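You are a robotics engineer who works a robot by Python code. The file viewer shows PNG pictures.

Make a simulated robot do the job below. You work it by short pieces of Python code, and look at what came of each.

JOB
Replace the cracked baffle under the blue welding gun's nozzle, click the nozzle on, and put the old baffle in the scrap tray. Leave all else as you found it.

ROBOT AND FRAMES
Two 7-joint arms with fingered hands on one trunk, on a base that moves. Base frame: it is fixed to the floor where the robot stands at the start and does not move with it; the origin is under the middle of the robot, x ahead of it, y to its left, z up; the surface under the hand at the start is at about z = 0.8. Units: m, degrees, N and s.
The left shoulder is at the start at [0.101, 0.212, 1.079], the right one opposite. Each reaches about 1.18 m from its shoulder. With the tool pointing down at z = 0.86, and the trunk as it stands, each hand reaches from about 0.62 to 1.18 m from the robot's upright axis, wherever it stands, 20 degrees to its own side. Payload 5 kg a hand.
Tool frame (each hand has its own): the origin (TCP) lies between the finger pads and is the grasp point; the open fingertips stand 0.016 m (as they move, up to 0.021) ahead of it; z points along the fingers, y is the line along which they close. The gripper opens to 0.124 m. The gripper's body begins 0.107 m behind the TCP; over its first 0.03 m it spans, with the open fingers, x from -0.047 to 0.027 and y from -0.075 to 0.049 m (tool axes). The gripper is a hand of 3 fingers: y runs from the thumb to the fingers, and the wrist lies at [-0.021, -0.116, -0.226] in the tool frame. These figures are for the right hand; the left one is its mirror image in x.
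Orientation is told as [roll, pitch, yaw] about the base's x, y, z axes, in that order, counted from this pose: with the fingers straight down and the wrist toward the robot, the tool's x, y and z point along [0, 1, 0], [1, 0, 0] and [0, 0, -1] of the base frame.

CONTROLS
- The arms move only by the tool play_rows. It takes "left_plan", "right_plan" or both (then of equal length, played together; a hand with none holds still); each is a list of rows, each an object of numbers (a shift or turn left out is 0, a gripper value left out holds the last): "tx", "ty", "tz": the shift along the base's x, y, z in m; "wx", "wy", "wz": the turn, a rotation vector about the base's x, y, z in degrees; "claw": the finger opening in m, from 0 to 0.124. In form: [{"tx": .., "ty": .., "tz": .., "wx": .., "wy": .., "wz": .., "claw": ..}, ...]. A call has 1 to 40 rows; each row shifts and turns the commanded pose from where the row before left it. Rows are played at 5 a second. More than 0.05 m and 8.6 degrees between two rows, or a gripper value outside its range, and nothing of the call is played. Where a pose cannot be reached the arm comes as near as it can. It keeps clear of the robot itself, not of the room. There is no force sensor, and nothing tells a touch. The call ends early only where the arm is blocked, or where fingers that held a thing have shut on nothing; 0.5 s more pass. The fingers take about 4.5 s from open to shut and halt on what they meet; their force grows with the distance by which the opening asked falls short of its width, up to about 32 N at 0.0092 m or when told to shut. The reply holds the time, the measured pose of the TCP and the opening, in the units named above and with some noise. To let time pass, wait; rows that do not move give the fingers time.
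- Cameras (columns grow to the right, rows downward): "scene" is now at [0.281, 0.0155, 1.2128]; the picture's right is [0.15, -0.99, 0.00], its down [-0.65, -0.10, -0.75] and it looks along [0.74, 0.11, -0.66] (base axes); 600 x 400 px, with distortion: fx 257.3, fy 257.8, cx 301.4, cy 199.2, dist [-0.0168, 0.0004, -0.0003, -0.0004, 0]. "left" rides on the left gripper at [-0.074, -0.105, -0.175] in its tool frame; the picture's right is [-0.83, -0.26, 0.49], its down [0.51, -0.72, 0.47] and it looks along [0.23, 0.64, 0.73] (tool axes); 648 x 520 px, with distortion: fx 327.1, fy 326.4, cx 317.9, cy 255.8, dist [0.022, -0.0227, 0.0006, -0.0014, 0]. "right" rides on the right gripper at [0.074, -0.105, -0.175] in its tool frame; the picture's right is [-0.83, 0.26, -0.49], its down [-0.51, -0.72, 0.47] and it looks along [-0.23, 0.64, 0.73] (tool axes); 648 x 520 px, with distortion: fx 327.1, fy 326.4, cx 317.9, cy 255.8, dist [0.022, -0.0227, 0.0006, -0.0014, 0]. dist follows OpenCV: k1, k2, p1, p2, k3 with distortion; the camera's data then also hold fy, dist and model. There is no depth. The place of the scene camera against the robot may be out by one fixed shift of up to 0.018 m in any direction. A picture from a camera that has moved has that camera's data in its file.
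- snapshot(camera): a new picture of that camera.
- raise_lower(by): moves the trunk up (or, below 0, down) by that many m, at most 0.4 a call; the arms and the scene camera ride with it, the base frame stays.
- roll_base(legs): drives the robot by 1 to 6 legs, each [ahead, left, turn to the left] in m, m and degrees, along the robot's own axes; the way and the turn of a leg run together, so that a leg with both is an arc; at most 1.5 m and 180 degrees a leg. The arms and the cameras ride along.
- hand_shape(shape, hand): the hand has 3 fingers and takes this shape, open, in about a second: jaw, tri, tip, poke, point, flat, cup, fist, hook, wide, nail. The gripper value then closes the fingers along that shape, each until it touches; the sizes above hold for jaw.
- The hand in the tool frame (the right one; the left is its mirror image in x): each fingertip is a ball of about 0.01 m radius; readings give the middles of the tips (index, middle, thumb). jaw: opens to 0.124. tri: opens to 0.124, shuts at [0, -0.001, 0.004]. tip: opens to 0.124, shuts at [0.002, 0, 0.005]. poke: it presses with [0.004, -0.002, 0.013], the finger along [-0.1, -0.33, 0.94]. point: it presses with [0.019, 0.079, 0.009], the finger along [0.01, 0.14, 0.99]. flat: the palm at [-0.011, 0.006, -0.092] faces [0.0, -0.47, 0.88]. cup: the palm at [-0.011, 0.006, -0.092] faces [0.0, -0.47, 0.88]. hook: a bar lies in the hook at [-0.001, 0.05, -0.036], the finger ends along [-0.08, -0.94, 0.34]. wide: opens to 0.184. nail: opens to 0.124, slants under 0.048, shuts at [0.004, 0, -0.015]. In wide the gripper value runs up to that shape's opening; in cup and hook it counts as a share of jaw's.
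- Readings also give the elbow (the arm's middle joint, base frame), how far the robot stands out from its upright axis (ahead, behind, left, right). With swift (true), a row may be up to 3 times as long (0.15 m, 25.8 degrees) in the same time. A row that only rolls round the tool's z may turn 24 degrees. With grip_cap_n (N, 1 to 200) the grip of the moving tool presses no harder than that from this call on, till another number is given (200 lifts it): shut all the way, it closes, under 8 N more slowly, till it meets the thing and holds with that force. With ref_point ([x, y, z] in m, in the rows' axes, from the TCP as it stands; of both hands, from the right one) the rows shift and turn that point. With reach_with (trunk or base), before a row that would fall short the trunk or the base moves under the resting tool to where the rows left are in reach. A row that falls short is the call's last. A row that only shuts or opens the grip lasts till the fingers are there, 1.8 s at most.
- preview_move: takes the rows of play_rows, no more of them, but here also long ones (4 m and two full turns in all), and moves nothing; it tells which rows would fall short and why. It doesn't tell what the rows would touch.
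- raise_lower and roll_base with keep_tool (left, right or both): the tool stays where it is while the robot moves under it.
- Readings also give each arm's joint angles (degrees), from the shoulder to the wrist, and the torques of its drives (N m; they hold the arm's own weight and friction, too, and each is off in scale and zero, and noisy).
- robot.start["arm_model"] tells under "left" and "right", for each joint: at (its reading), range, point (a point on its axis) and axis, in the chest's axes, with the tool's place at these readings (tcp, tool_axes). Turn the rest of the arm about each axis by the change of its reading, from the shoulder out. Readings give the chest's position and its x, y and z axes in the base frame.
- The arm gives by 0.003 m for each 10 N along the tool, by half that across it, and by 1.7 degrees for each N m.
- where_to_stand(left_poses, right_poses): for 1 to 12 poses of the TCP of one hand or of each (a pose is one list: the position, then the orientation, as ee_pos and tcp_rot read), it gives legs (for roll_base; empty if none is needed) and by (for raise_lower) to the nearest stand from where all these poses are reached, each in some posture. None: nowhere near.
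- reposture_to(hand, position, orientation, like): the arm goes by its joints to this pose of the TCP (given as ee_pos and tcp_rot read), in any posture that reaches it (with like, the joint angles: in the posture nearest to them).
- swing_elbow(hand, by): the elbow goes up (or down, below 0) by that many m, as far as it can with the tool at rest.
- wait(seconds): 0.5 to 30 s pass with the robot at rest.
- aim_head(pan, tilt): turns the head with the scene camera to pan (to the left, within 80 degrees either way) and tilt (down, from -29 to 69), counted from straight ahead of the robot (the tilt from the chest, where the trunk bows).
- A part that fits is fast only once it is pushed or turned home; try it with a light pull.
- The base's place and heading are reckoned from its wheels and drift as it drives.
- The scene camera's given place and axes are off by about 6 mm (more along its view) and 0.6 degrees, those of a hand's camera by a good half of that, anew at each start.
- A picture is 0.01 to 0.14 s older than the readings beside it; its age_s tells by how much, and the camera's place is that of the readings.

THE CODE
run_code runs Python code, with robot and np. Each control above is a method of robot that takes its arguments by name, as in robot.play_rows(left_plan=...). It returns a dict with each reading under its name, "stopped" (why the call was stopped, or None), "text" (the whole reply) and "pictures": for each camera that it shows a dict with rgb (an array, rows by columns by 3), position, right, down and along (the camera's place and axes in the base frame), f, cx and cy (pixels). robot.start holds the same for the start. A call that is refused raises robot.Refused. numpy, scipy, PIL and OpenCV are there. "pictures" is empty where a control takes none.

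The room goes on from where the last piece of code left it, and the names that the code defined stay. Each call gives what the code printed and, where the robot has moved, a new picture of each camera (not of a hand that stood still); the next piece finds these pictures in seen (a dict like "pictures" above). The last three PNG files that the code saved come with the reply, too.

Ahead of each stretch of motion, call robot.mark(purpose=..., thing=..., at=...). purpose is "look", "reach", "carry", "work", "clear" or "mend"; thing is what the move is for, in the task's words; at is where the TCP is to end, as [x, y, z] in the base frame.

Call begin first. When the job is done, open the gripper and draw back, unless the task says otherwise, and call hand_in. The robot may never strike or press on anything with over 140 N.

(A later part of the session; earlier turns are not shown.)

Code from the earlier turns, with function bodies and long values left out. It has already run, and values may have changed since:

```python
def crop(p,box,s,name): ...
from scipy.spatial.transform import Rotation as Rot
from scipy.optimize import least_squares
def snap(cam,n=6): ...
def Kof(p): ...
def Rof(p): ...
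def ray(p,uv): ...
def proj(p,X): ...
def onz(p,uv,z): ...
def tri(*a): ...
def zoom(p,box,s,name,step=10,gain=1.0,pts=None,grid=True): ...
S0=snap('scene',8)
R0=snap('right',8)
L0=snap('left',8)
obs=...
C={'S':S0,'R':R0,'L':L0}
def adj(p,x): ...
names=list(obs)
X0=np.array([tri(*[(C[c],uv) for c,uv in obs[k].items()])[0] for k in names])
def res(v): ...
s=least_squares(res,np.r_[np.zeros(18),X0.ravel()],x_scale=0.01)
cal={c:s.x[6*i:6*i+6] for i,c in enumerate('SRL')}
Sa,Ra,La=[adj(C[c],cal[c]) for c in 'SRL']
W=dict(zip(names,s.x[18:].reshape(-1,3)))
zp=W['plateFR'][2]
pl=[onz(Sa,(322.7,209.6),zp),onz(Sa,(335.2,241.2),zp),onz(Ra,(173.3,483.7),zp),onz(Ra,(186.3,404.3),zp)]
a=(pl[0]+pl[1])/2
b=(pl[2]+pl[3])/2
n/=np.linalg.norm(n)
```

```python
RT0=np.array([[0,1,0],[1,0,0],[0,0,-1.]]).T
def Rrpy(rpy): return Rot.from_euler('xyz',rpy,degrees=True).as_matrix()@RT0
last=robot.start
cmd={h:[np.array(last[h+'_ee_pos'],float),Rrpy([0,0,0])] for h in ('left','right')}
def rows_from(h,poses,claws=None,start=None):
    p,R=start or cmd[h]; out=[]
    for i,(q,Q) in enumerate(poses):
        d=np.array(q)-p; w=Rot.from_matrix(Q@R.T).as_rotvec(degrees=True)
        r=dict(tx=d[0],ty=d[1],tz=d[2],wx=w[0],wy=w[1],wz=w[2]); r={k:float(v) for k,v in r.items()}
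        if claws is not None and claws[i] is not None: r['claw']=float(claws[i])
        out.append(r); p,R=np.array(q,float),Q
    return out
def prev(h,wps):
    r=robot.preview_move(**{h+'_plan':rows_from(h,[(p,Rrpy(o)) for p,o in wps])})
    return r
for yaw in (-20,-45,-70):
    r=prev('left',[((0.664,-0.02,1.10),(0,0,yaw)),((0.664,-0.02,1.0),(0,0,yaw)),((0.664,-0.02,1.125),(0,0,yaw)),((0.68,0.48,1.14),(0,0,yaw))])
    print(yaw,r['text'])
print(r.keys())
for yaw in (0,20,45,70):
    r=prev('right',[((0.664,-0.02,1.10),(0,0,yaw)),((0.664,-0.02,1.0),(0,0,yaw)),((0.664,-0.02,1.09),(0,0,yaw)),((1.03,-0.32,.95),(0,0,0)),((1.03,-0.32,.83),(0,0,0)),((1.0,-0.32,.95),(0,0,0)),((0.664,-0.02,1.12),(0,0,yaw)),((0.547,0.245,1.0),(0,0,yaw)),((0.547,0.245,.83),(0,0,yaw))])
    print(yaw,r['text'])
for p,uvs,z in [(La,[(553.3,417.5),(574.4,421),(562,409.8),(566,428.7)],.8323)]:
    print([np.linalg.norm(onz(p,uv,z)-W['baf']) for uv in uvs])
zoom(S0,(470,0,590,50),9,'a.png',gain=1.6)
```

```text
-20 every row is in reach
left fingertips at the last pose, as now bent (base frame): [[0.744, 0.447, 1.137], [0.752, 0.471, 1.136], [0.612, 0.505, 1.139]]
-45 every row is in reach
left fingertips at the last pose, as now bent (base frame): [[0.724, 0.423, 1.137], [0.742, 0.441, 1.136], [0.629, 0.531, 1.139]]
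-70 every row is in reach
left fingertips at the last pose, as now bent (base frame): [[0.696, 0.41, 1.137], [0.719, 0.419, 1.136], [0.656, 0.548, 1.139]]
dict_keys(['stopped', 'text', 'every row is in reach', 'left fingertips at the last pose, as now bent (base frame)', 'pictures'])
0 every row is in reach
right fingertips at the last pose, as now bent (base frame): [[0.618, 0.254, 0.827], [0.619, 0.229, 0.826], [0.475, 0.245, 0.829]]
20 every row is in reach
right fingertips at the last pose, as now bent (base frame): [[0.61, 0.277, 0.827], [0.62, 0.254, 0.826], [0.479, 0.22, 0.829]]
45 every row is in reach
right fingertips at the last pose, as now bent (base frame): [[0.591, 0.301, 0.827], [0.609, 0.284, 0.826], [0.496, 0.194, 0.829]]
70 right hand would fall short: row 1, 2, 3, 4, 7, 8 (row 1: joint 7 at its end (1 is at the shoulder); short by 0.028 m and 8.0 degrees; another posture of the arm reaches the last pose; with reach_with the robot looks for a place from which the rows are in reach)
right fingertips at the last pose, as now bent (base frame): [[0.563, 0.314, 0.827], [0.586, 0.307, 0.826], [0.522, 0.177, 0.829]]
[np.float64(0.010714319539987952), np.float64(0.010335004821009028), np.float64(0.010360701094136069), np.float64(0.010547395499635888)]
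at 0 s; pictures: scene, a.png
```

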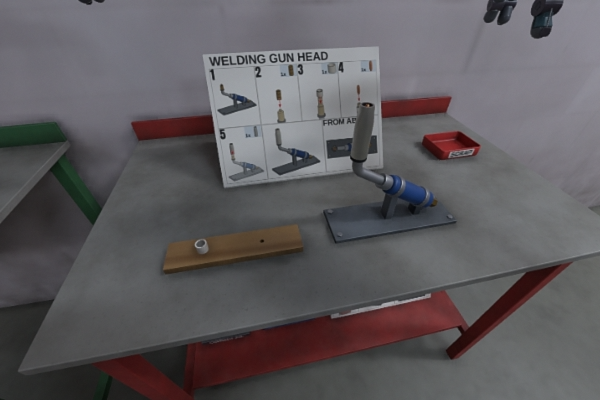

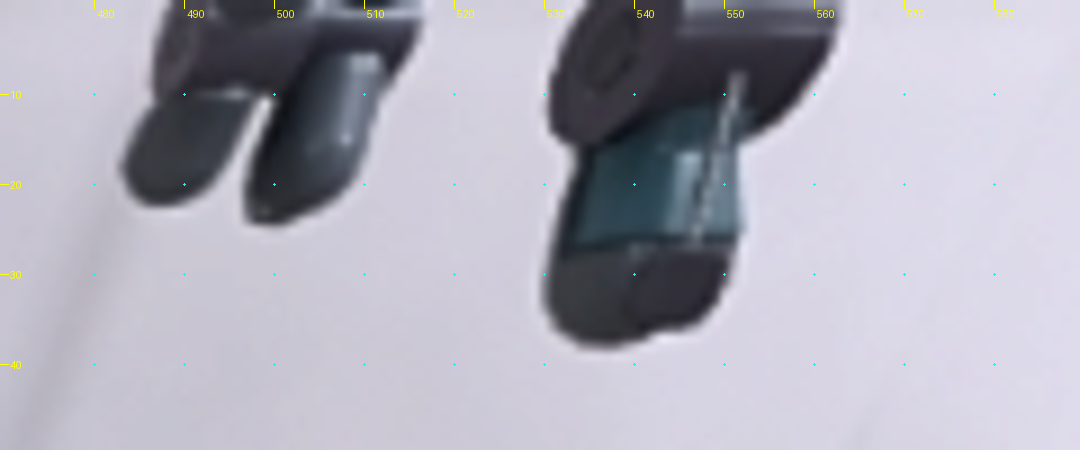

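```python
from scipy.interpolate import PchipInterpolator, CubicSpline
from scipy.spatial.transform import Slerp
claw={'left':0.124,'right':0.124}
log=[]
def path(h,wps,n=None,vmax=0.04,wmax=7.0,ease=True):
    P=[cmd[h][0]]+[np.array(w[0],float) for w in wps]
    Rs=[cmd[h][1]]
    for w in wps: Rs.append(Rs[-1] if w[1] is None else (w[1] if np.shape(w[1])==(3,3) else Rrpy(w[1])))
    seg=[max(np.linalg.norm(P[i+1]-P[i])/vmax,np.degrees(Rot.from_matrix(Rs[i+1]@Rs[i].T).magnitude())/wmax,1e-6) for i in range(len(wps))]
    t=np.r_[0,np.cumsum(seg)]
    f=PchipInterpolator(t,np.array(P)); sl=Slerp(t,Rot.from_matrix(Rs))
    if n is None: n=int(np.ceil(t[-1]*1.08))+(2 if ease else 0)
    v=np.ones(n)
    if ease and n>=5: v[0]=v[-1]=.35; v[1]=v[-2]=.75
    elif ease and n>=3: v[0]=v[-1]=.6
    u=np.minimum(np.cumsum(v)/v.sum()*t[-1],t[-1])
    return [(f(x),sl(x).as_matrix()) for x in u]
def show(r,hs):
    print('stopped:',r['stopped'],'clock',r.get('clock'),'chest',r.get('chest position'),'base',r.get('robot x, y, heading'))
    for h in hs:
        print(h,'cmd',cmd[h][0])
        for k in ['ee_pos','tcp_rot','gripper_width','fingertips','joint angles','joint torques','elbow']: print('  ',k,r.get(h+'_'+k))
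    extra=[l for l in r['text'].splitlines() if l.split(':')[0] not in robot.start]
    if extra: print(extra)
def play(plans,claws={},quiet=False,**kw):
    global last
    a={}
    for h,ps in plans.items():
        c=claws.get(h)
        if c is not None and np.isscalar(c): c=list(np.linspace(claw[h],c,len(ps)+1)[1:])
        a[h+'_plan']=rows_from(h,ps,c)
    r=robot.play_rows(**a,**kw)
    for h,ps in plans.items():
        cmd[h]=[np.array(ps[-1][0],float),ps[-1][1]]
        cs=[x['claw'] for x in a[h+'_plan'] if 'claw' in x]
        if cs: claw[h]=cs[-1]
    last=r; log.append(r)
    if not quiet or r['stopped']: show(r,plans)
    return r
NZ=np.array([0.6644,-0.0216])
RL=Rrpy([0,0,-45]); offL=np.array([0.0037,0.001,0])
tgt=np.r_[NZ,1.095]-RL@offL
robot.mark(purpose='reach',thing='nozzle',at=[float(tgt[0]),float(tgt[1]),1.014])
play({'left':path('left',[(tgt+[-0.005,0.06,0.03],[0,0,-40]),(tgt,RL)])},{'left':0.066})
S1=snap('scene');L1=snap('left');r1=last
pts=[np.r_[NZ,1.0574],np.r_[NZ,.9667]]
print(proj(L1,pts))
u,v=proj(L1,pts).mean(0).astype(int)
zoom(L1,(u-80,v-80,u+80,v+80),7,'a.png',pts=proj(L1,pts))
zoom(S1,(310,20,440,175),7,'b.png',gain=1.4,pts=proj(adj(S1,cal['S']),pts+[np.array(last['left_ee_pos'])+Rrpy(last['left_tcp_rot'])@t for t in last['left_fingertips']]))
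```

```text
stopped: None clock 3.3 chest [0.0849, -0.0004, 1.091] base [0.0003, -0.0016, 0.1]
left cmd [ 0.6611 -0.0235  1.095 ]
   ee_pos [0.6602, -0.0237, 1.0969]
   tcp_rot [0.3, 0.1, -45.2]
   gripper_width 0.0602
   fingertips [[-0.008, 0.0399, 0.005], [0.0154, 0.041, 0.004], [-0.0008, -0.0375, 0.0026]]
   joint angles [123.4, 31.2, -53.8, 113.3, 79.7, -92.6, 32.3]
   joint torques [39.52, 1.29, 16.28, -1.0, -0.62, 1.1, 0.1]
   elbow [0.5222, 0.4356, 1.0751]
["left joints allow a turn about the tool's z of: [180.0, -130.0]"]
[[334.703  340.1368]
 [379.0384 366.9759]]
at 3 s; pictures: scene, left, a.png, b.png
```

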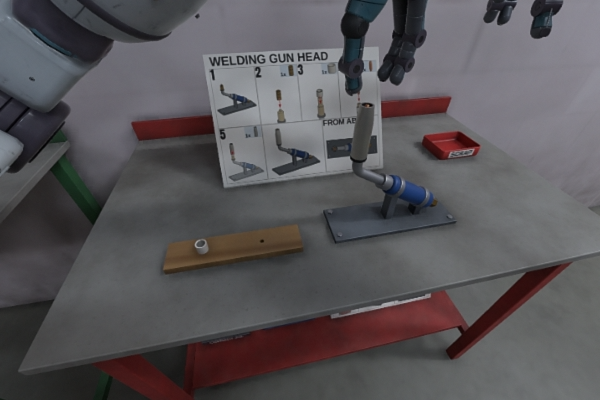

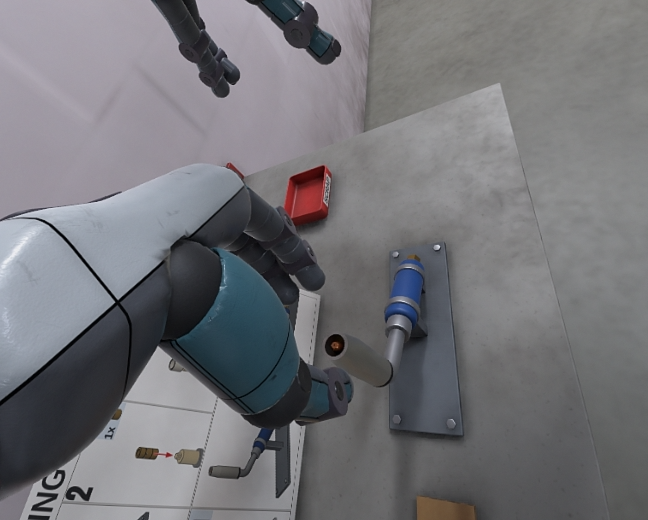

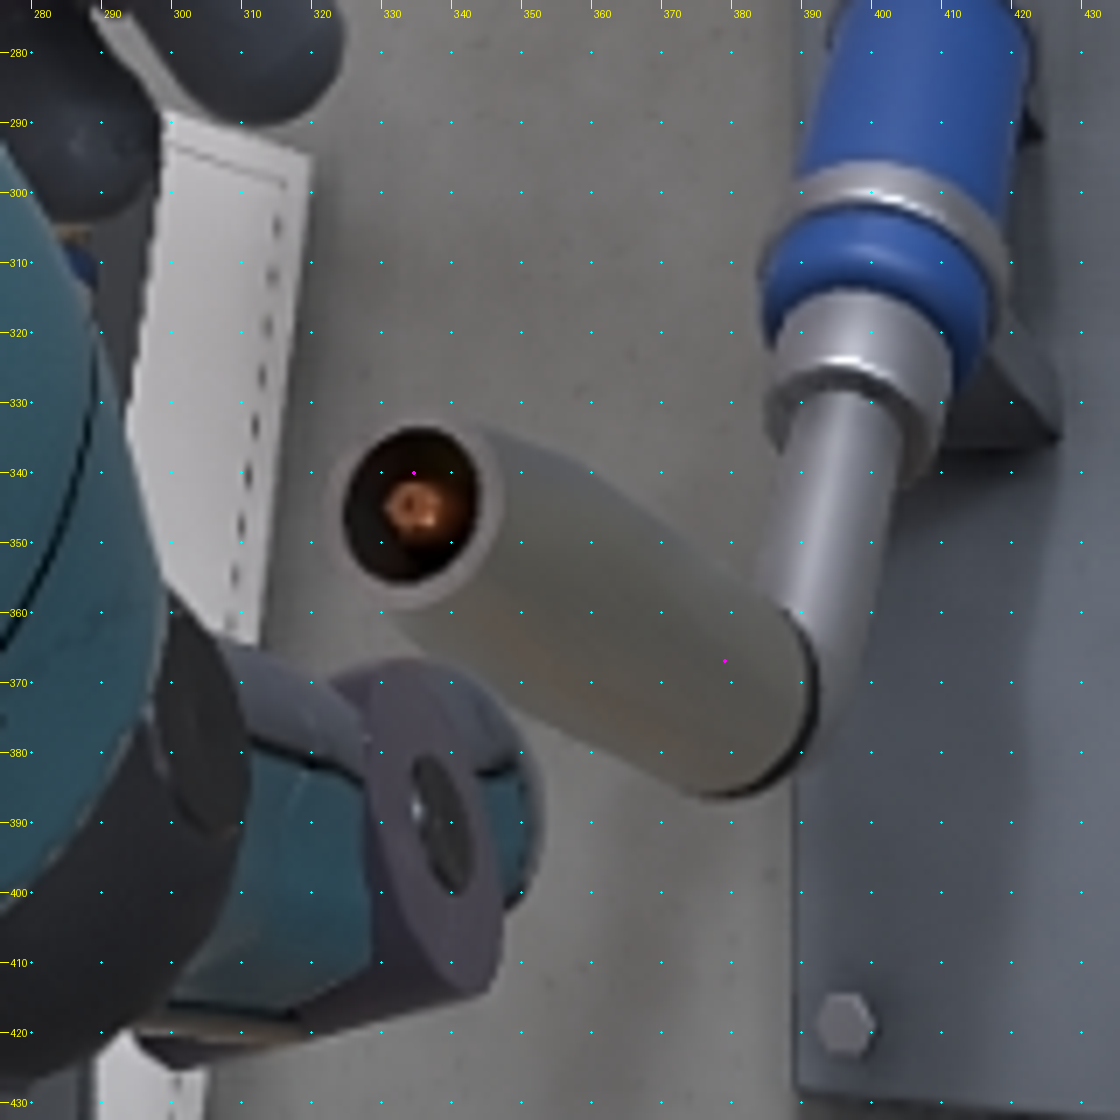

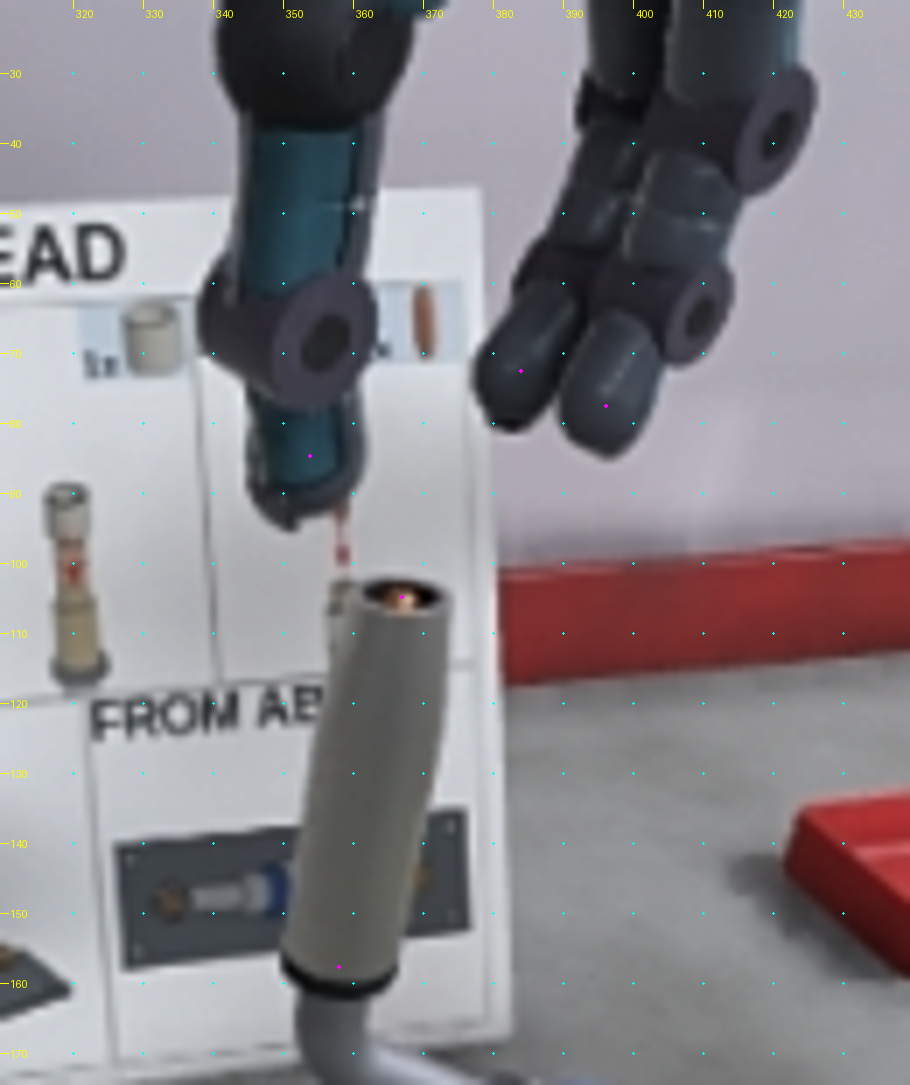

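```python
zoom(L1,(375,230,485,445),5.5,'a.png',gain=1.3)
zoom(L1,(260,410,490,520),5,'b.png',gain=1.1)
def tips(r,h): return [np.array(r[h+'_ee_pos'])+Rrpy(r[h+'_tcp_rot'])@t for t in r[h+'_fingertips']]
zoom(L1,(180,10,360,420),3,'c.png',step=20,pts=np.r_[proj(adj(L1,cal['L']),tips(last,'right')+tips(last,'left'))])
print(last['text']); print(L1['all'][0],L1['all'][-1]); print({k:v for k,v in last['pictures']['left'].items() if k!='rgb'})
```

```text
clock: 3.3
left_ee_pos: [0.6602, -0.0237, 1.0969]
left_tcp_rot: [0.3, 0.1, -45.2]
left_gripper_width: 0.0602
left_shape: jaw
left_fingertips: [[-0.008, 0.0399, 0.005], [0.0154, 0.041, 0.004], [-0.0008, -0.0375, 0.0026]]
left_joint angles: [123.4, 31.2, -53.8, 113.3, 79.7, -92.6, 32.3]
left_joint torques: [39.52, 1.29, 16.28, -1.0, -0.62, 1.1, 0.1]
left_elbow: [0.5222, 0.4356, 1.0751]
right_ee_pos: [0.7976, -0.2379, 1.1503]
right_tcp_rot: [0.0, -0.2, 0.0]
right_gripper_width: 0.1238
right_shape: jaw
right_fingertips: [[0.009, 0.0713, 0.0043], [-0.0165, 0.0721, 0.0049], [0.0004, -0.0718, 0.0029]]
right_joint angles: [125.6, 44.0, -50.0, 98.7, -115.0, 104.1, -138.0]
right_joint torques: [44.29, 3.95, 14.58, 2.64, -0.66, -1.0, 0.53]
right_elbow: [0.4642, -0.5249, 1.0971]
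left joints allow a turn about the tool's z of: [180.0, -130.0]
trunk travel left (down, up): [-0.267, 0.296]
robot x, y, heading: [0.0003, -0.0016, 0.1]
stands out: [0.893, 0.298, 0.526, 0.621]
chest position: [0.0849, -0.0004, 1.091]
chest axes: [[0.8036, 0.0002, -0.5952], [-0.0001, 1.0, 0.0002], [0.5952, -0.0001, 0.8036]]
head pan, tilt: [8.7, 41.2]
{'position': array([ 0.5331, -0.0017,  1.27  ]), 'right': array([-0.7714, -0.3964, -0.4979]), 'down': array([-0.1471,  0.8721, -0.4666]), 'along': array([ 0.6191, -0.2867, -0.7311])} {'position': array([ 0.5331, -0.0017,  1.27  ]), 'right': array([-0.7714, -0.3964, -0.4979]), 'down': array([-0.1471,  0.8721, -0.4666]), 'along': array([ 0.6191, -0.2867, -0.7311])}
Traceback (most recent call last):
  File "code8", line 6, in <module>
    print(last['text']); print(L1['all'][0],L1['all'][-1]); print({k:v for k,v in last['pictures']['left'].items() if k!='rgb'})
                                                                                  ~~~~~~~~~~~~~~~~^^^^^^^^
KeyError: 'left'
at 3 s; pictures: a.png, b.png, c.png
```

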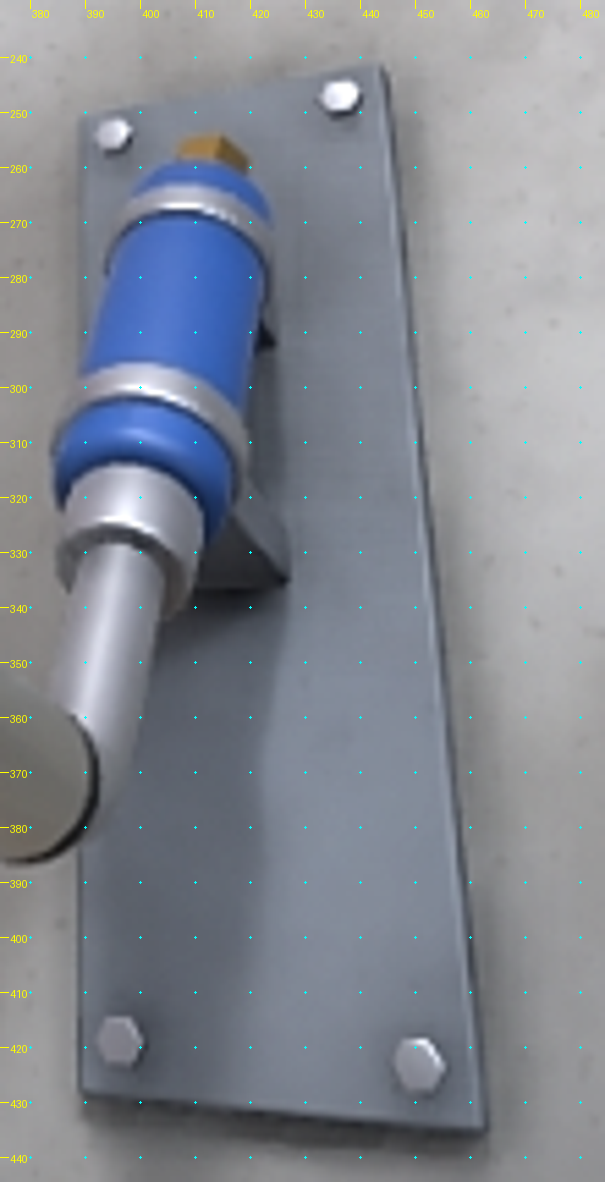

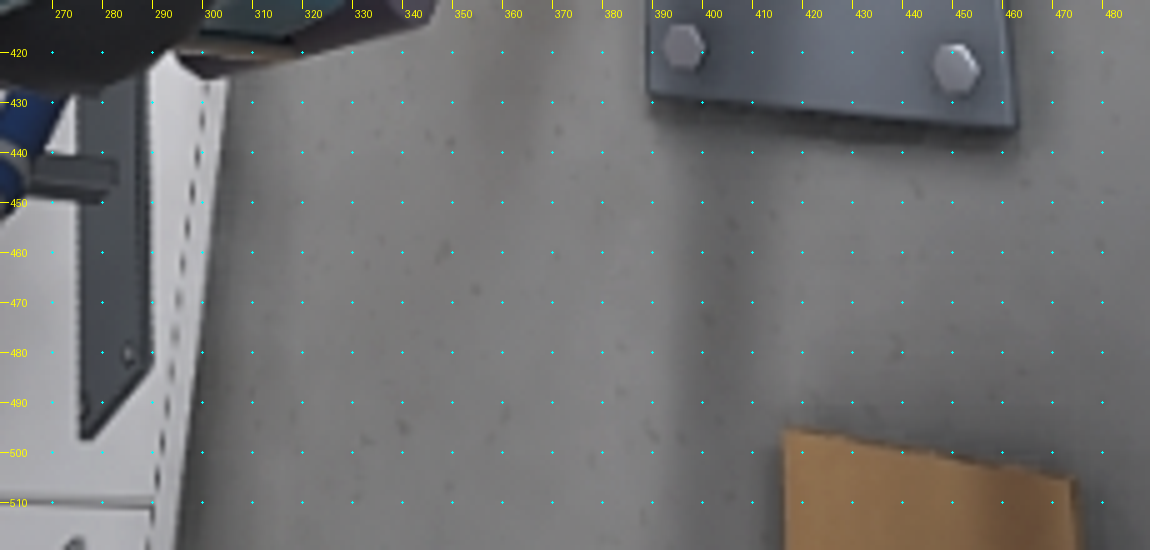

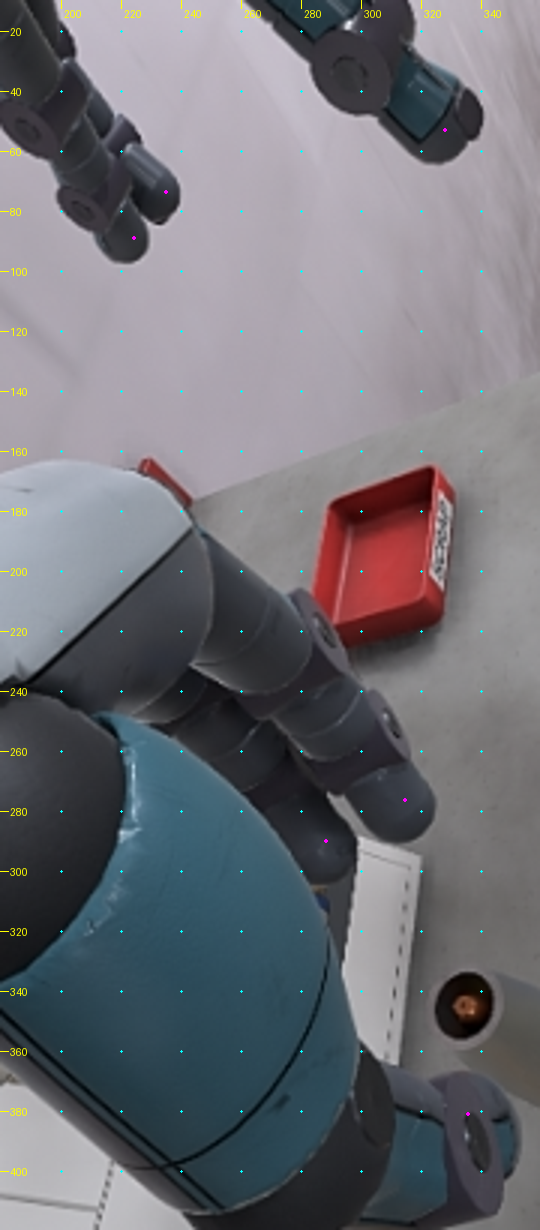

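```python
V={'S':(S0,'S'),'R':(R0,'R'),'L':(L0,'L'),'L1':(L1,'L'),'S1':(S1,'S')}
obs['cardBR']['L1']=(320.2,295.0)
obs['boltFR']['L1']=(436.2,247.0)
obs['boltBR']={'R':(176.4,413.0),'L1':(395.0,253.7)}
obs['boltBL']={'S':(329.8,211.0),'L1':(396.2,418.8)}
obs['boltFL']={'S':(339.2,233.6),'L1':(450.6,423.1)}
obs['plateFR']['L1']=(443.8,241.5)
obs['plateBL']['L1']=(388.9,427.7)
obs['plateFL']={'S':(335.2,241.2),'L1':(461.8,434.9)}
obs['plateBR']={'R':(186.3,404.3),'L1':(389.0,250.6)}
obs['bdBR']['L1']=(416.3,495.4)
obs['bdFR']={'S':(302.7,246.2),'L1':(473.6,505.5)}
obs['ntop']={'S':(367.0,104.6),'L1':(334.2,344.7)}
known=[('L1',tips(r1,'left')[0],(312.3,277.8),1.5),('L1',tips(r1,'left')[1],(286.5,292),1.5),('L1',tips(r1,'right')[0],(232.5,76),1.5),('L1',tips(r1,'right')[1],(221.5,89.5),1.5),('S1',tips(r1,'left')[0],(395.8,78),1.2),('S1',tips(r1,'left')[1],(383,75),1.2)]
eqz=[('cardBL','cardBR'),('cardTL','cardTR'),('plateFR','plateBL'),('plateFR','plateBR'),('plateFR','plateFL'),('hole','bdBL'),('hole','bdFL'),('hole','bdBR'),('hole','bdFR'),('boltFR','boltFL'),('boltFR','boltBL'),('boltFR','boltBR')]
eqxy=[]
def bundle(verbose=True):
    global cal,W,VA
    names=list(obs); vs=list(V); nv=len(vs)
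    X0=np.array([tri(*[(V[c][0],uv) for c,uv in obs[k].items()])[0] for k in names])
    def cams(v):
        return {c:adj(adj(V[c][0],v[6*'SRL'.index(V[c][1]):][:6]),v[18+6*i:24+6*i]) for i,c in enumerate(vs)}
    def res(v):
        cs=cams(v); X=v[18+6*nv:].reshape(-1,3); r=[]
        for c in vs:
            idx=[i for i,k in enumerate(names) if c in obs[k]]
            if idx: r+=list(((proj(cs[c],X[idx])-[obs[names[i]][c] for i in idx])/0.35).ravel())
        for c,x,uv,sg in known: r+=list((proj(cs[c],x)[0]-uv)/sg)
        r+=list(v[0:3]/.009)+list(v[3:6]/np.radians(.45))
        for i in (6,12): r+=list(v[i:i+3]/.0025)+list(v[i+3:i+6]/np.radians(.25))
        for i in range(nv): r+=list(v[18+6*i:21+6*i]/.0003)+list(v[21+6*i:24+6*i]/np.radians(.05))
        Z=dict(zip(names,X))
        r+=[(Z[a][2]-Z[b][2])/.0004 for a,b in eqz]
        for a,b in eqxy: r+=list((Z[a][:2]-Z[b][:2])/.0002)
        return np.array(r)
    s=least_squares(res,np.r_[np.zeros(18+6*nv),X0.ravel()],x_scale=0.01,loss='soft_l1',f_scale=2)
    cal={c:s.x[6*i:6*i+6] for i,c in enumerate('SRL')}; W=dict(zip(names,s.x[18+6*nv:].reshape(-1,3))); VA=cams(s.x)
    print('cost',s.cost); print(s.x[:18].reshape(3,6))
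    if verbose:
        for k in names: print(k,W[k],{c:np.round(proj(VA[c],W[k])[0]-uv,1).tolist() for c,uv in obs[k].items()})
        for c,x,uv,sg in known: print(c,proj(VA[c],x)[0]-uv)
bundle()
def circ(c,r,n=24,R=np.eye(3)):
    a=np.linspace(0,2*np.pi,n,endpoint=False); return np.array(c)+(np.c_[np.cos(a),np.sin(a),0*a]*r)@R.T
t=W['ntop']
m=np.r_[circ(t,.0085),circ(t,.011),circ(t-[0,0,.09],.0135),circ(t-[0,0,.032],.0135)]
zoom(L1,(310,320,410,400),10,'a.png',pts=proj(VA['L1'],m),gain=1.4,grid=False)
zoom(S1,(335,90,390,175),11,'b.png',pts=proj(VA['S1'],m),gain=1.4,grid=False)
```

```text
cost 67.08702315999545
[[-0.0028  0.0045  0.0066 -0.0071  0.0029  0.0021]
 [-0.0029  0.0014  0.002  -0.0021 -0.0019  0.0013]
 [-0.0005 -0.0036 -0.0039  0.003  -0.0011 -0.0012]]
cardTL [0.8811 0.3308 1.0689] {'S': [-0.2, 0.1], 'L': [0.0, -0.1]}
cardBL [0.7402 0.2795 0.8077] {'S': [0.0, -0.2], 'L': [0.0, 0.1]}
cardTR [ 1.0248 -0.0629  1.0689] {'S': [0.0, 0.1], 'R': [0.0, -0.0]}
cardBR [ 0.8852 -0.1144  0.8078] {'S': [0.1, -0.3], 'R': [0.1, 0.4], 'L': [-0.2, 0.1], 'L1': [-0.0, 0.0]}
picTR [ 0.9194 -0.0844  0.8843] {'S': [-0.1, -0.0], 'R': [0.0, 0.0], 'L': [0.0, -0.0]}
picBR [ 0.8983 -0.0922  0.8452] {'S': [-0.2, 0.2], 'R': [-0.0, 0.1], 'L': [-0.1, -0.2]}
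picTL [0.8724 0.044  0.8843] {'S': [-0.1, 0.2], 'R': [-0.0, -0.0], 'L': [0.0, -0.1]}
picBL [0.8512 0.0362 0.8452] {'S': [0.1, 0.1], 'R': [-0.0, -0.1], 'L': [0.0, 0.0]}
boltFR [ 0.7081 -0.2363  0.8176] {'S': [0.0, -0.2], 'R': [-0.1, 0.1], 'L1': [-0.1, -0.1]}
plateFR [ 0.7011 -0.2502  0.8127] {'S': [0.1, 0.2], 'R': [-0.1, -0.2], 'L1': [0.2, -0.1]}
plateBL [0.6925 0.0313 0.8127] {'S': [0.5, 0.1], 'L': [-0.1, -0.0], 'L1': [-0.0, 0.2]}
hole [0.5836 0.1406 0.8194] {'S': [0.0, -0.1], 'L': [0.0, 0.1]}
baf [0.5472 0.2435 0.8369] {'S': [-0.1, 0.1], 'L': [0.0, -0.1]}
bdBL [0.5512 0.3146 0.8194] {'S': [0.0, -0.2], 'L': [0.0, 0.1]}
bdFL [0.4952 0.2939 0.8194] {'S': [0.1, -0.1], 'L': [0.0, 0.1]}
bdBR [0.6371 0.0812 0.8194] {'S': [-0.1, 0.0], 'L': [0.1, 0.1], 'L1': [-0.1, -0.1]}
boltBR [ 0.7698 -0.2138  0.8177] {'R': [0.1, 0.0], 'L1': [-0.0, 0.1]}
boltBL [0.6854 0.017  0.8176] {'S': [-0.1, -0.0], 'L1': [0.0, -0.1]}
boltFL [ 0.6233 -0.0058  0.8177] {'S': [-0.0, 0.3], 'L1': [-0.1, -0.0]}
plateFL [0.6093 0.0009 0.8126] {'S': [-0.1, -0.5], 'L1': [0.2, -0.0]}
plateBR [ 0.7846 -0.2205  0.8127] {'R': [-0.0, -0.2], 'L1': [0.2, -0.0]}
bdFR [0.5807 0.0604 0.8195] {'S': [0.1, 0.3], 'L1': [-0.1, 0.0]}
ntop [ 0.6639 -0.0212  1.0596] {'S': [-0.1, -0.0], 'L1': [0.0, -0.0]}
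L1 [0.4882 0.5428]
L1 [-0.2524 -0.159 ]
L1 [-9.786  14.8627]
L1 [ 11.8663 -14.211 ]
S1 [0.1024 0.9238]
S1 [ 0.6557 -1.0707]
at 3 s; pictures: a.png, b.png
```

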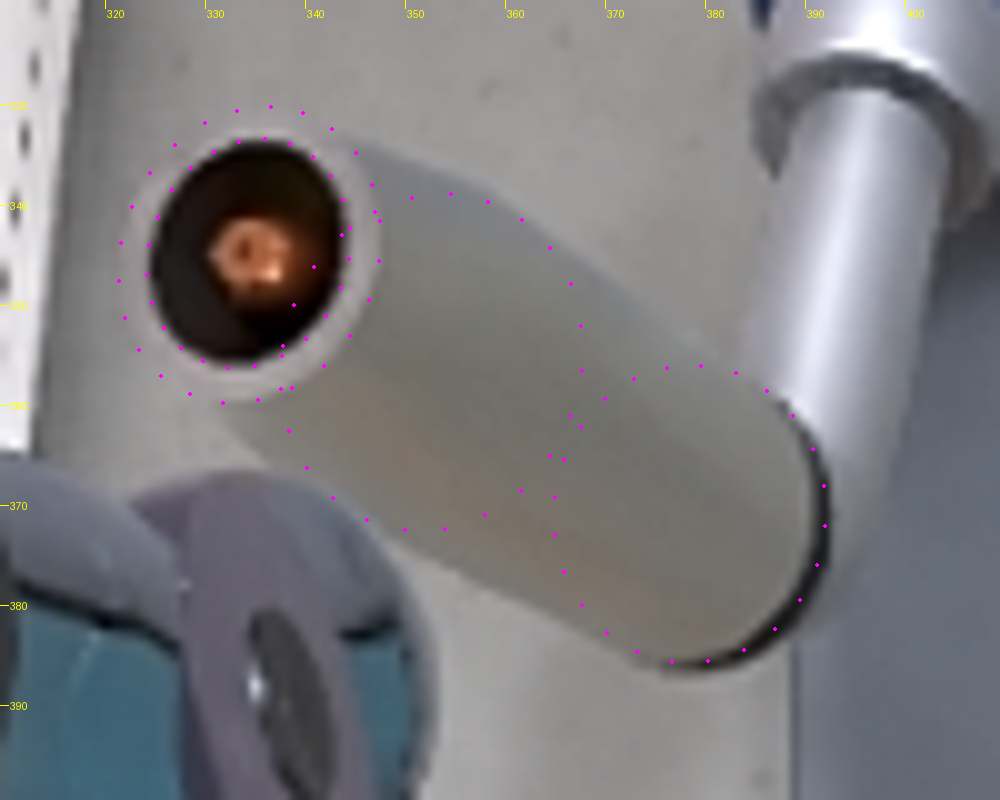

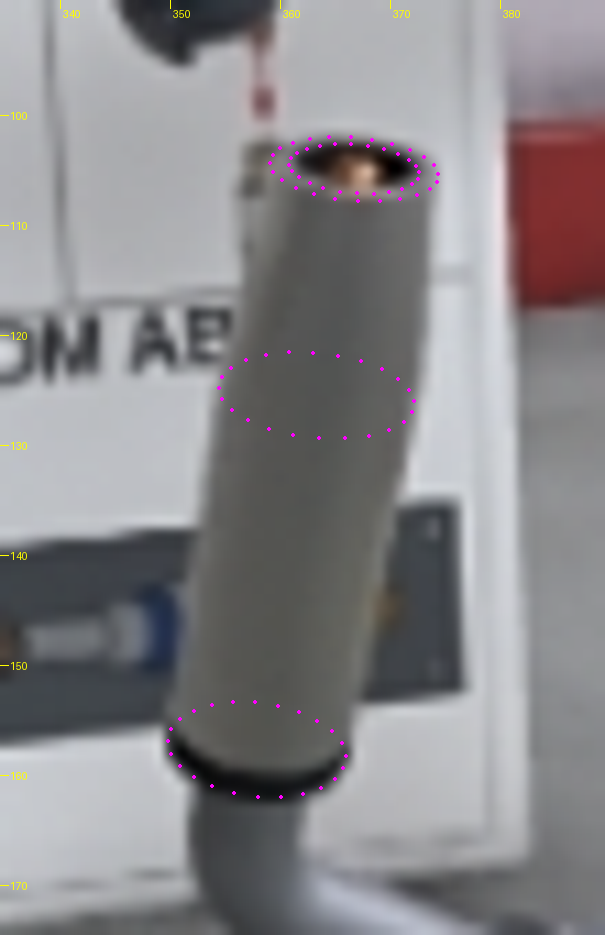

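```python
known[2]=('L1',tips(r1,'right')[1],(232.5,76),1.5);known[3]=('L1',tips(r1,'right')[0],(221.5,89.5),1.5)
bundle()
```

```text
cost 14.259895065389554
[[-0.0027  0.0046  0.0068 -0.0073  0.0028  0.0022]
 [-0.0031  0.0016  0.0021 -0.0025 -0.002   0.0014]
 [-0.0004 -0.0037 -0.0034  0.0026 -0.0004 -0.0009]]
cardTL [0.881  0.3306 1.0686] {'S': [-0.2, 0.1], 'L': [0.0, -0.1]}
cardBL [0.7401 0.2793 0.8076] {'S': [0.0, -0.2], 'L': [0.0, 0.1]}
cardTR [ 1.0245 -0.063   1.0686] {'S': [0.0, 0.1], 'R': [-0.0, -0.0]}
cardBR [ 0.8848 -0.1144  0.8076] {'S': [0.2, -0.3], 'R': [0.1, 0.4], 'L': [-0.2, 0.1], 'L1': [-0.1, 0.0]}
picTR [ 0.9191 -0.0844  0.8841] {'S': [-0.1, -0.0], 'R': [0.0, 0.0], 'L': [0.0, -0.0]}
picBR [ 0.898  -0.0922  0.845 ] {'S': [-0.2, 0.2], 'R': [-0.0, 0.1], 'L': [-0.1, -0.2]}
picTL [0.8721 0.0439 0.8841] {'S': [-0.1, 0.2], 'R': [-0.0, -0.0], 'L': [0.0, -0.1]}
picBL [0.8509 0.0361 0.845 ] {'S': [0.0, 0.1], 'R': [-0.0, -0.1], 'L': [0.0, 0.0]}
boltFR [ 0.7078 -0.2363  0.8175] {'S': [0.0, -0.2], 'R': [-0.1, 0.1], 'L1': [-0.1, -0.1]}
plateFR [ 0.7008 -0.2501  0.8125] {'S': [0.1, 0.2], 'R': [-0.1, -0.2], 'L1': [0.2, -0.1]}
plateBL [0.6923 0.0312 0.8126] {'S': [0.5, 0.1], 'L': [-0.1, -0.0], 'L1': [-0.0, 0.2]}
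hole [0.5835 0.1405 0.8192] {'S': [0.0, -0.1], 'L': [0.0, 0.1]}
baf [0.5472 0.2433 0.8368] {'S': [-0.1, 0.1], 'L': [0.0, -0.1]}
bdBL [0.5512 0.3145 0.8192] {'S': [0.0, -0.2], 'L': [0.0, 0.1]}
bdFL [0.4952 0.2937 0.8192] {'S': [0.1, -0.1], 'L': [0.0, 0.1]}
bdBR [0.637  0.0811 0.8193] {'S': [-0.1, 0.0], 'L': [0.1, 0.1], 'L1': [-0.1, -0.1]}
boltBR [ 0.7695 -0.2138  0.8175] {'R': [0.1, 0.0], 'L1': [-0.0, 0.1]}
boltBL [0.6853 0.0169 0.8175] {'S': [-0.1, -0.1], 'L1': [0.0, -0.1]}
boltFL [ 0.6232 -0.0059  0.8176] {'S': [-0.1, 0.3], 'L1': [-0.1, -0.0]}
plateFL [0.6092 0.0008 0.8124] {'S': [-0.1, -0.5], 'L1': [0.2, -0.0]}
plateBR [ 0.7843 -0.2204  0.8126] {'R': [-0.0, -0.2], 'L1': [0.2, -0.0]}
bdFR [0.5806 0.0603 0.8194] {'S': [0.1, 0.3], 'L1': [-0.1, 0.0]}
ntop [ 0.664  -0.0214  1.0593] {'S': [-0.0, -0.0], 'L1': [0.0, -0.0]}
L1 [0.1924 0.5843]
L1 [-0.5919 -0.0883]
L1 [ 0.4051 -1.0285]
L1 [0.7361 1.07  ]
S1 [0.062  0.7547]
S1 [ 0.6098 -1.2373]
at 3 s; pictures: none, as the robot has not moved
```

```python
NZ=W['ntop'][:2].copy()
tgt=np.r_[NZ,1.014]-RL@offL+[0.0005,0,0]
play({'left':path('left',[(tgt,RL)],n=6)},{'left':0.044})
L2=snap('left');S2=snap('scene');r2=last
def rel(r,h,X): return Rrpy(r[h+'_tcp_rot']).T@(np.array(X)-r[h+'_ee_pos'])
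print(rel(last,'left',np.r_[NZ,1.012]))
t=W['ntop']
m=np.r_[circ(t,.0083),circ(t-[0,0,.09],.0135),circ(t-[0,0,.032],.013)]
zoom(L2,(240,260,400,420),7,'a.png',pts=proj(adj(L2,cal['L']),np.r_[m,tips(last,'left')]),gain=1.4,grid=False)
zoom(S2,(320,60,420,175),9,'b.png',pts=proj(adj(S2,cal['S']),np.r_[m,tips(last,'left')]),gain=1.4,grid=False)
```

```text
stopped: None clock 5.0 chest [0.085, -0.0002, 1.0909] base [0.0003, -0.0016, 0.1]
left cmd [ 0.6612 -0.0233  1.014 ]
   ee_pos [0.6626, -0.0233, 1.0144]
   tcp_rot [0.3, -0.1, -45.1]
   gripper_width 0.0416
   fingertips [[-0.0077, 0.0263, 0.0041], [0.0147, 0.0322, 0.0045], [0.0009, -0.0251, 0.0031]]
   joint angles [116.8, 33.9, -56.9, 117.7, 74.0, -87.7, 32.6]
   joint torques [39.8, 1.65, 16.71, -0.08, -0.41, 0.99, 0.08]
   elbow [0.5132, 0.4542, 1.0278]
["left joints allow a turn about the tool's z of: [190.0, -150.0]"]
[ 0.0023 -0.0004  0.0024]
at 5 s; pictures: scene, left, a.png, b.png
```

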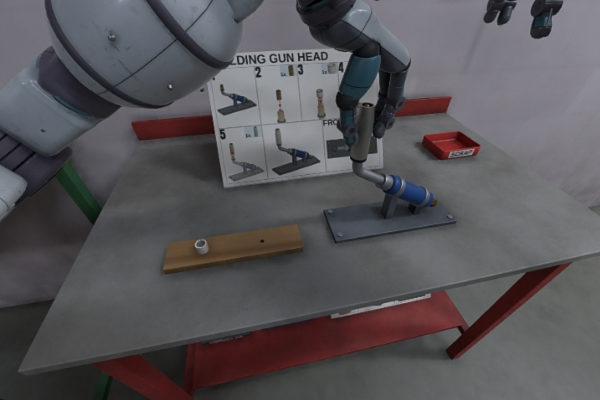

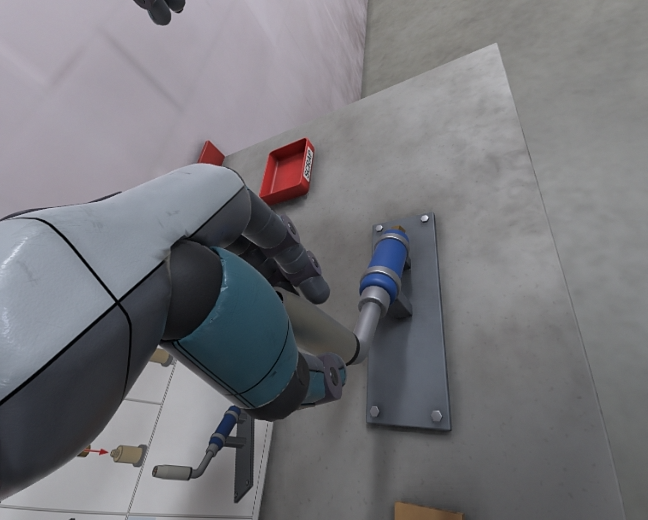

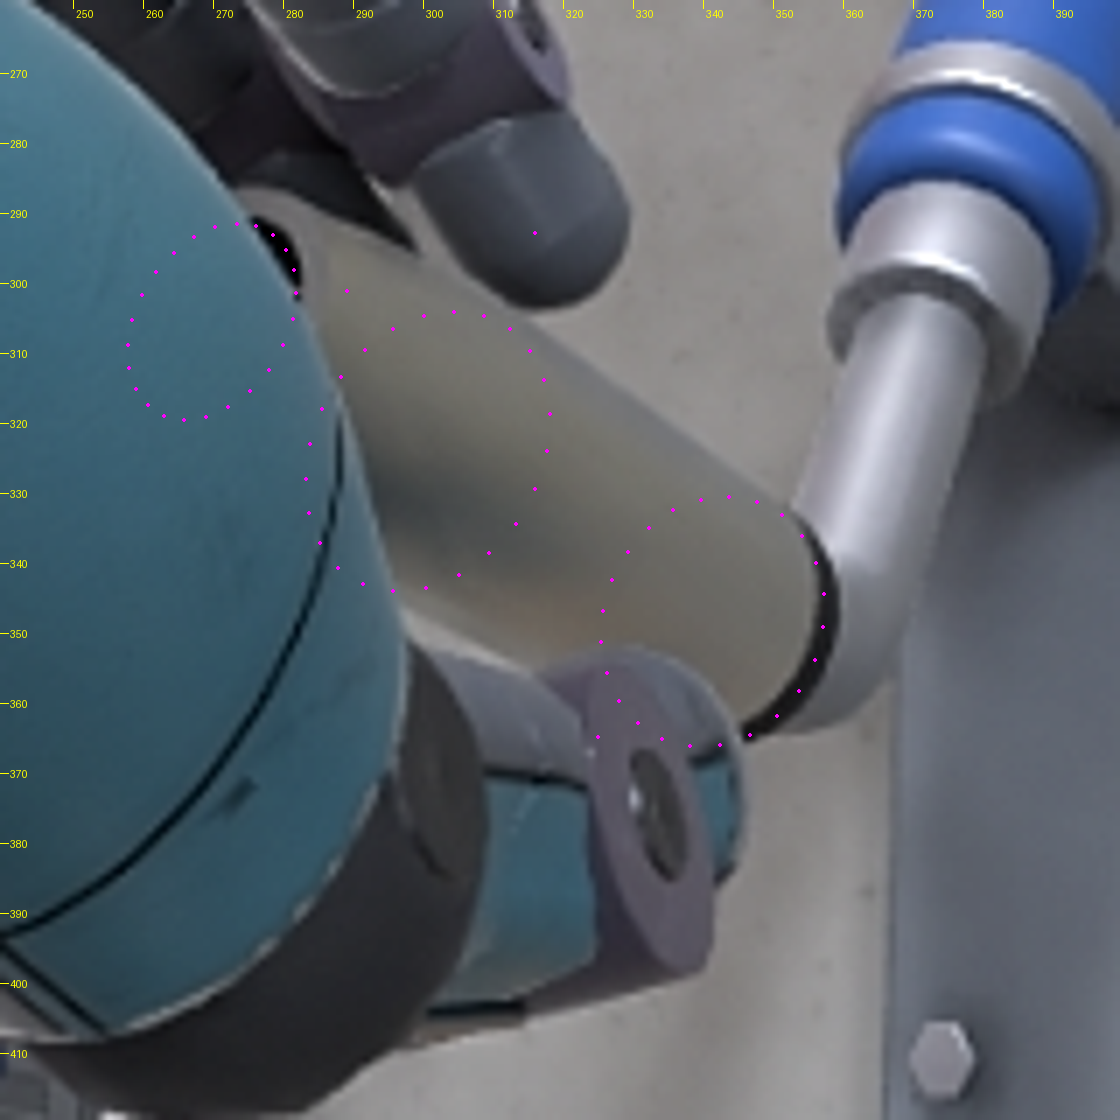

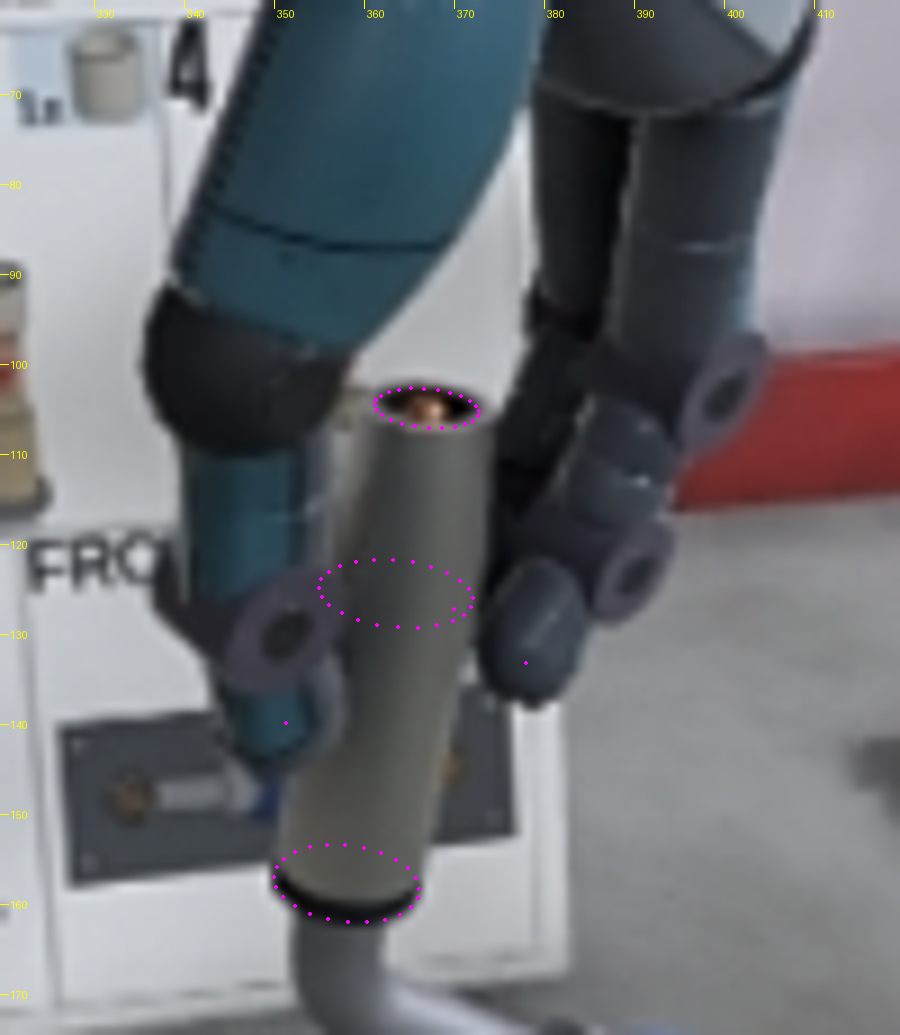

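```python
def hold(h,n): return [(cmd[h][0].copy(),cmd[h][1])]*n
play({'left':hold('left',2)},{'left':[0.0,0.0]})
L3=snap('left');S3=snap('scene');r3=last
print(rel(last,'left',np.r_[NZ,1.012]))
zoom(L3,(240,260,400,420),7,'a.png',pts=proj(adj(L3,cal['L']),np.r_[m,tips(last,'left')]),gain=1.4,grid=False)
zoom(S3,(320,60,420,175),9,'b.png',pts=proj(adj(S3,cal['S']),np.r_[m,tips(last,'left')]),gain=1.4,grid=False)
```

```text
stopped: None clock 7.2 chest [0.085, -0.0005, 1.0909] base [0.0003, -0.0016, 0.1]
left cmd [ 0.6612 -0.0233  1.014 ]
   ee_pos [0.6622, -0.0248, 1.0159]
   tcp_rot [0.2, -0.1, -45.1]
   gripper_width 0.0203
   fingertips [[-0.0101, 0.0162, 0.0036], [0.0151, 0.0173, 0.0052], [-0.0008, -0.0201, 0.0022]]
   joint angles [116.8, 33.8, -56.9, 117.7, 74.0, -87.7, 32.7]
   joint torques [39.44, 3.38, 17.23, 0.11, -0.65, 0.52, 0.03]
   elbow [0.5132, 0.4542, 1.0278]
["left joints allow a turn about the tool's z of: [190.0, -150.0]"]
[ 0.0037 -0.0012  0.0039]
at 7 s; pictures: scene, left, a.png, b.png
```

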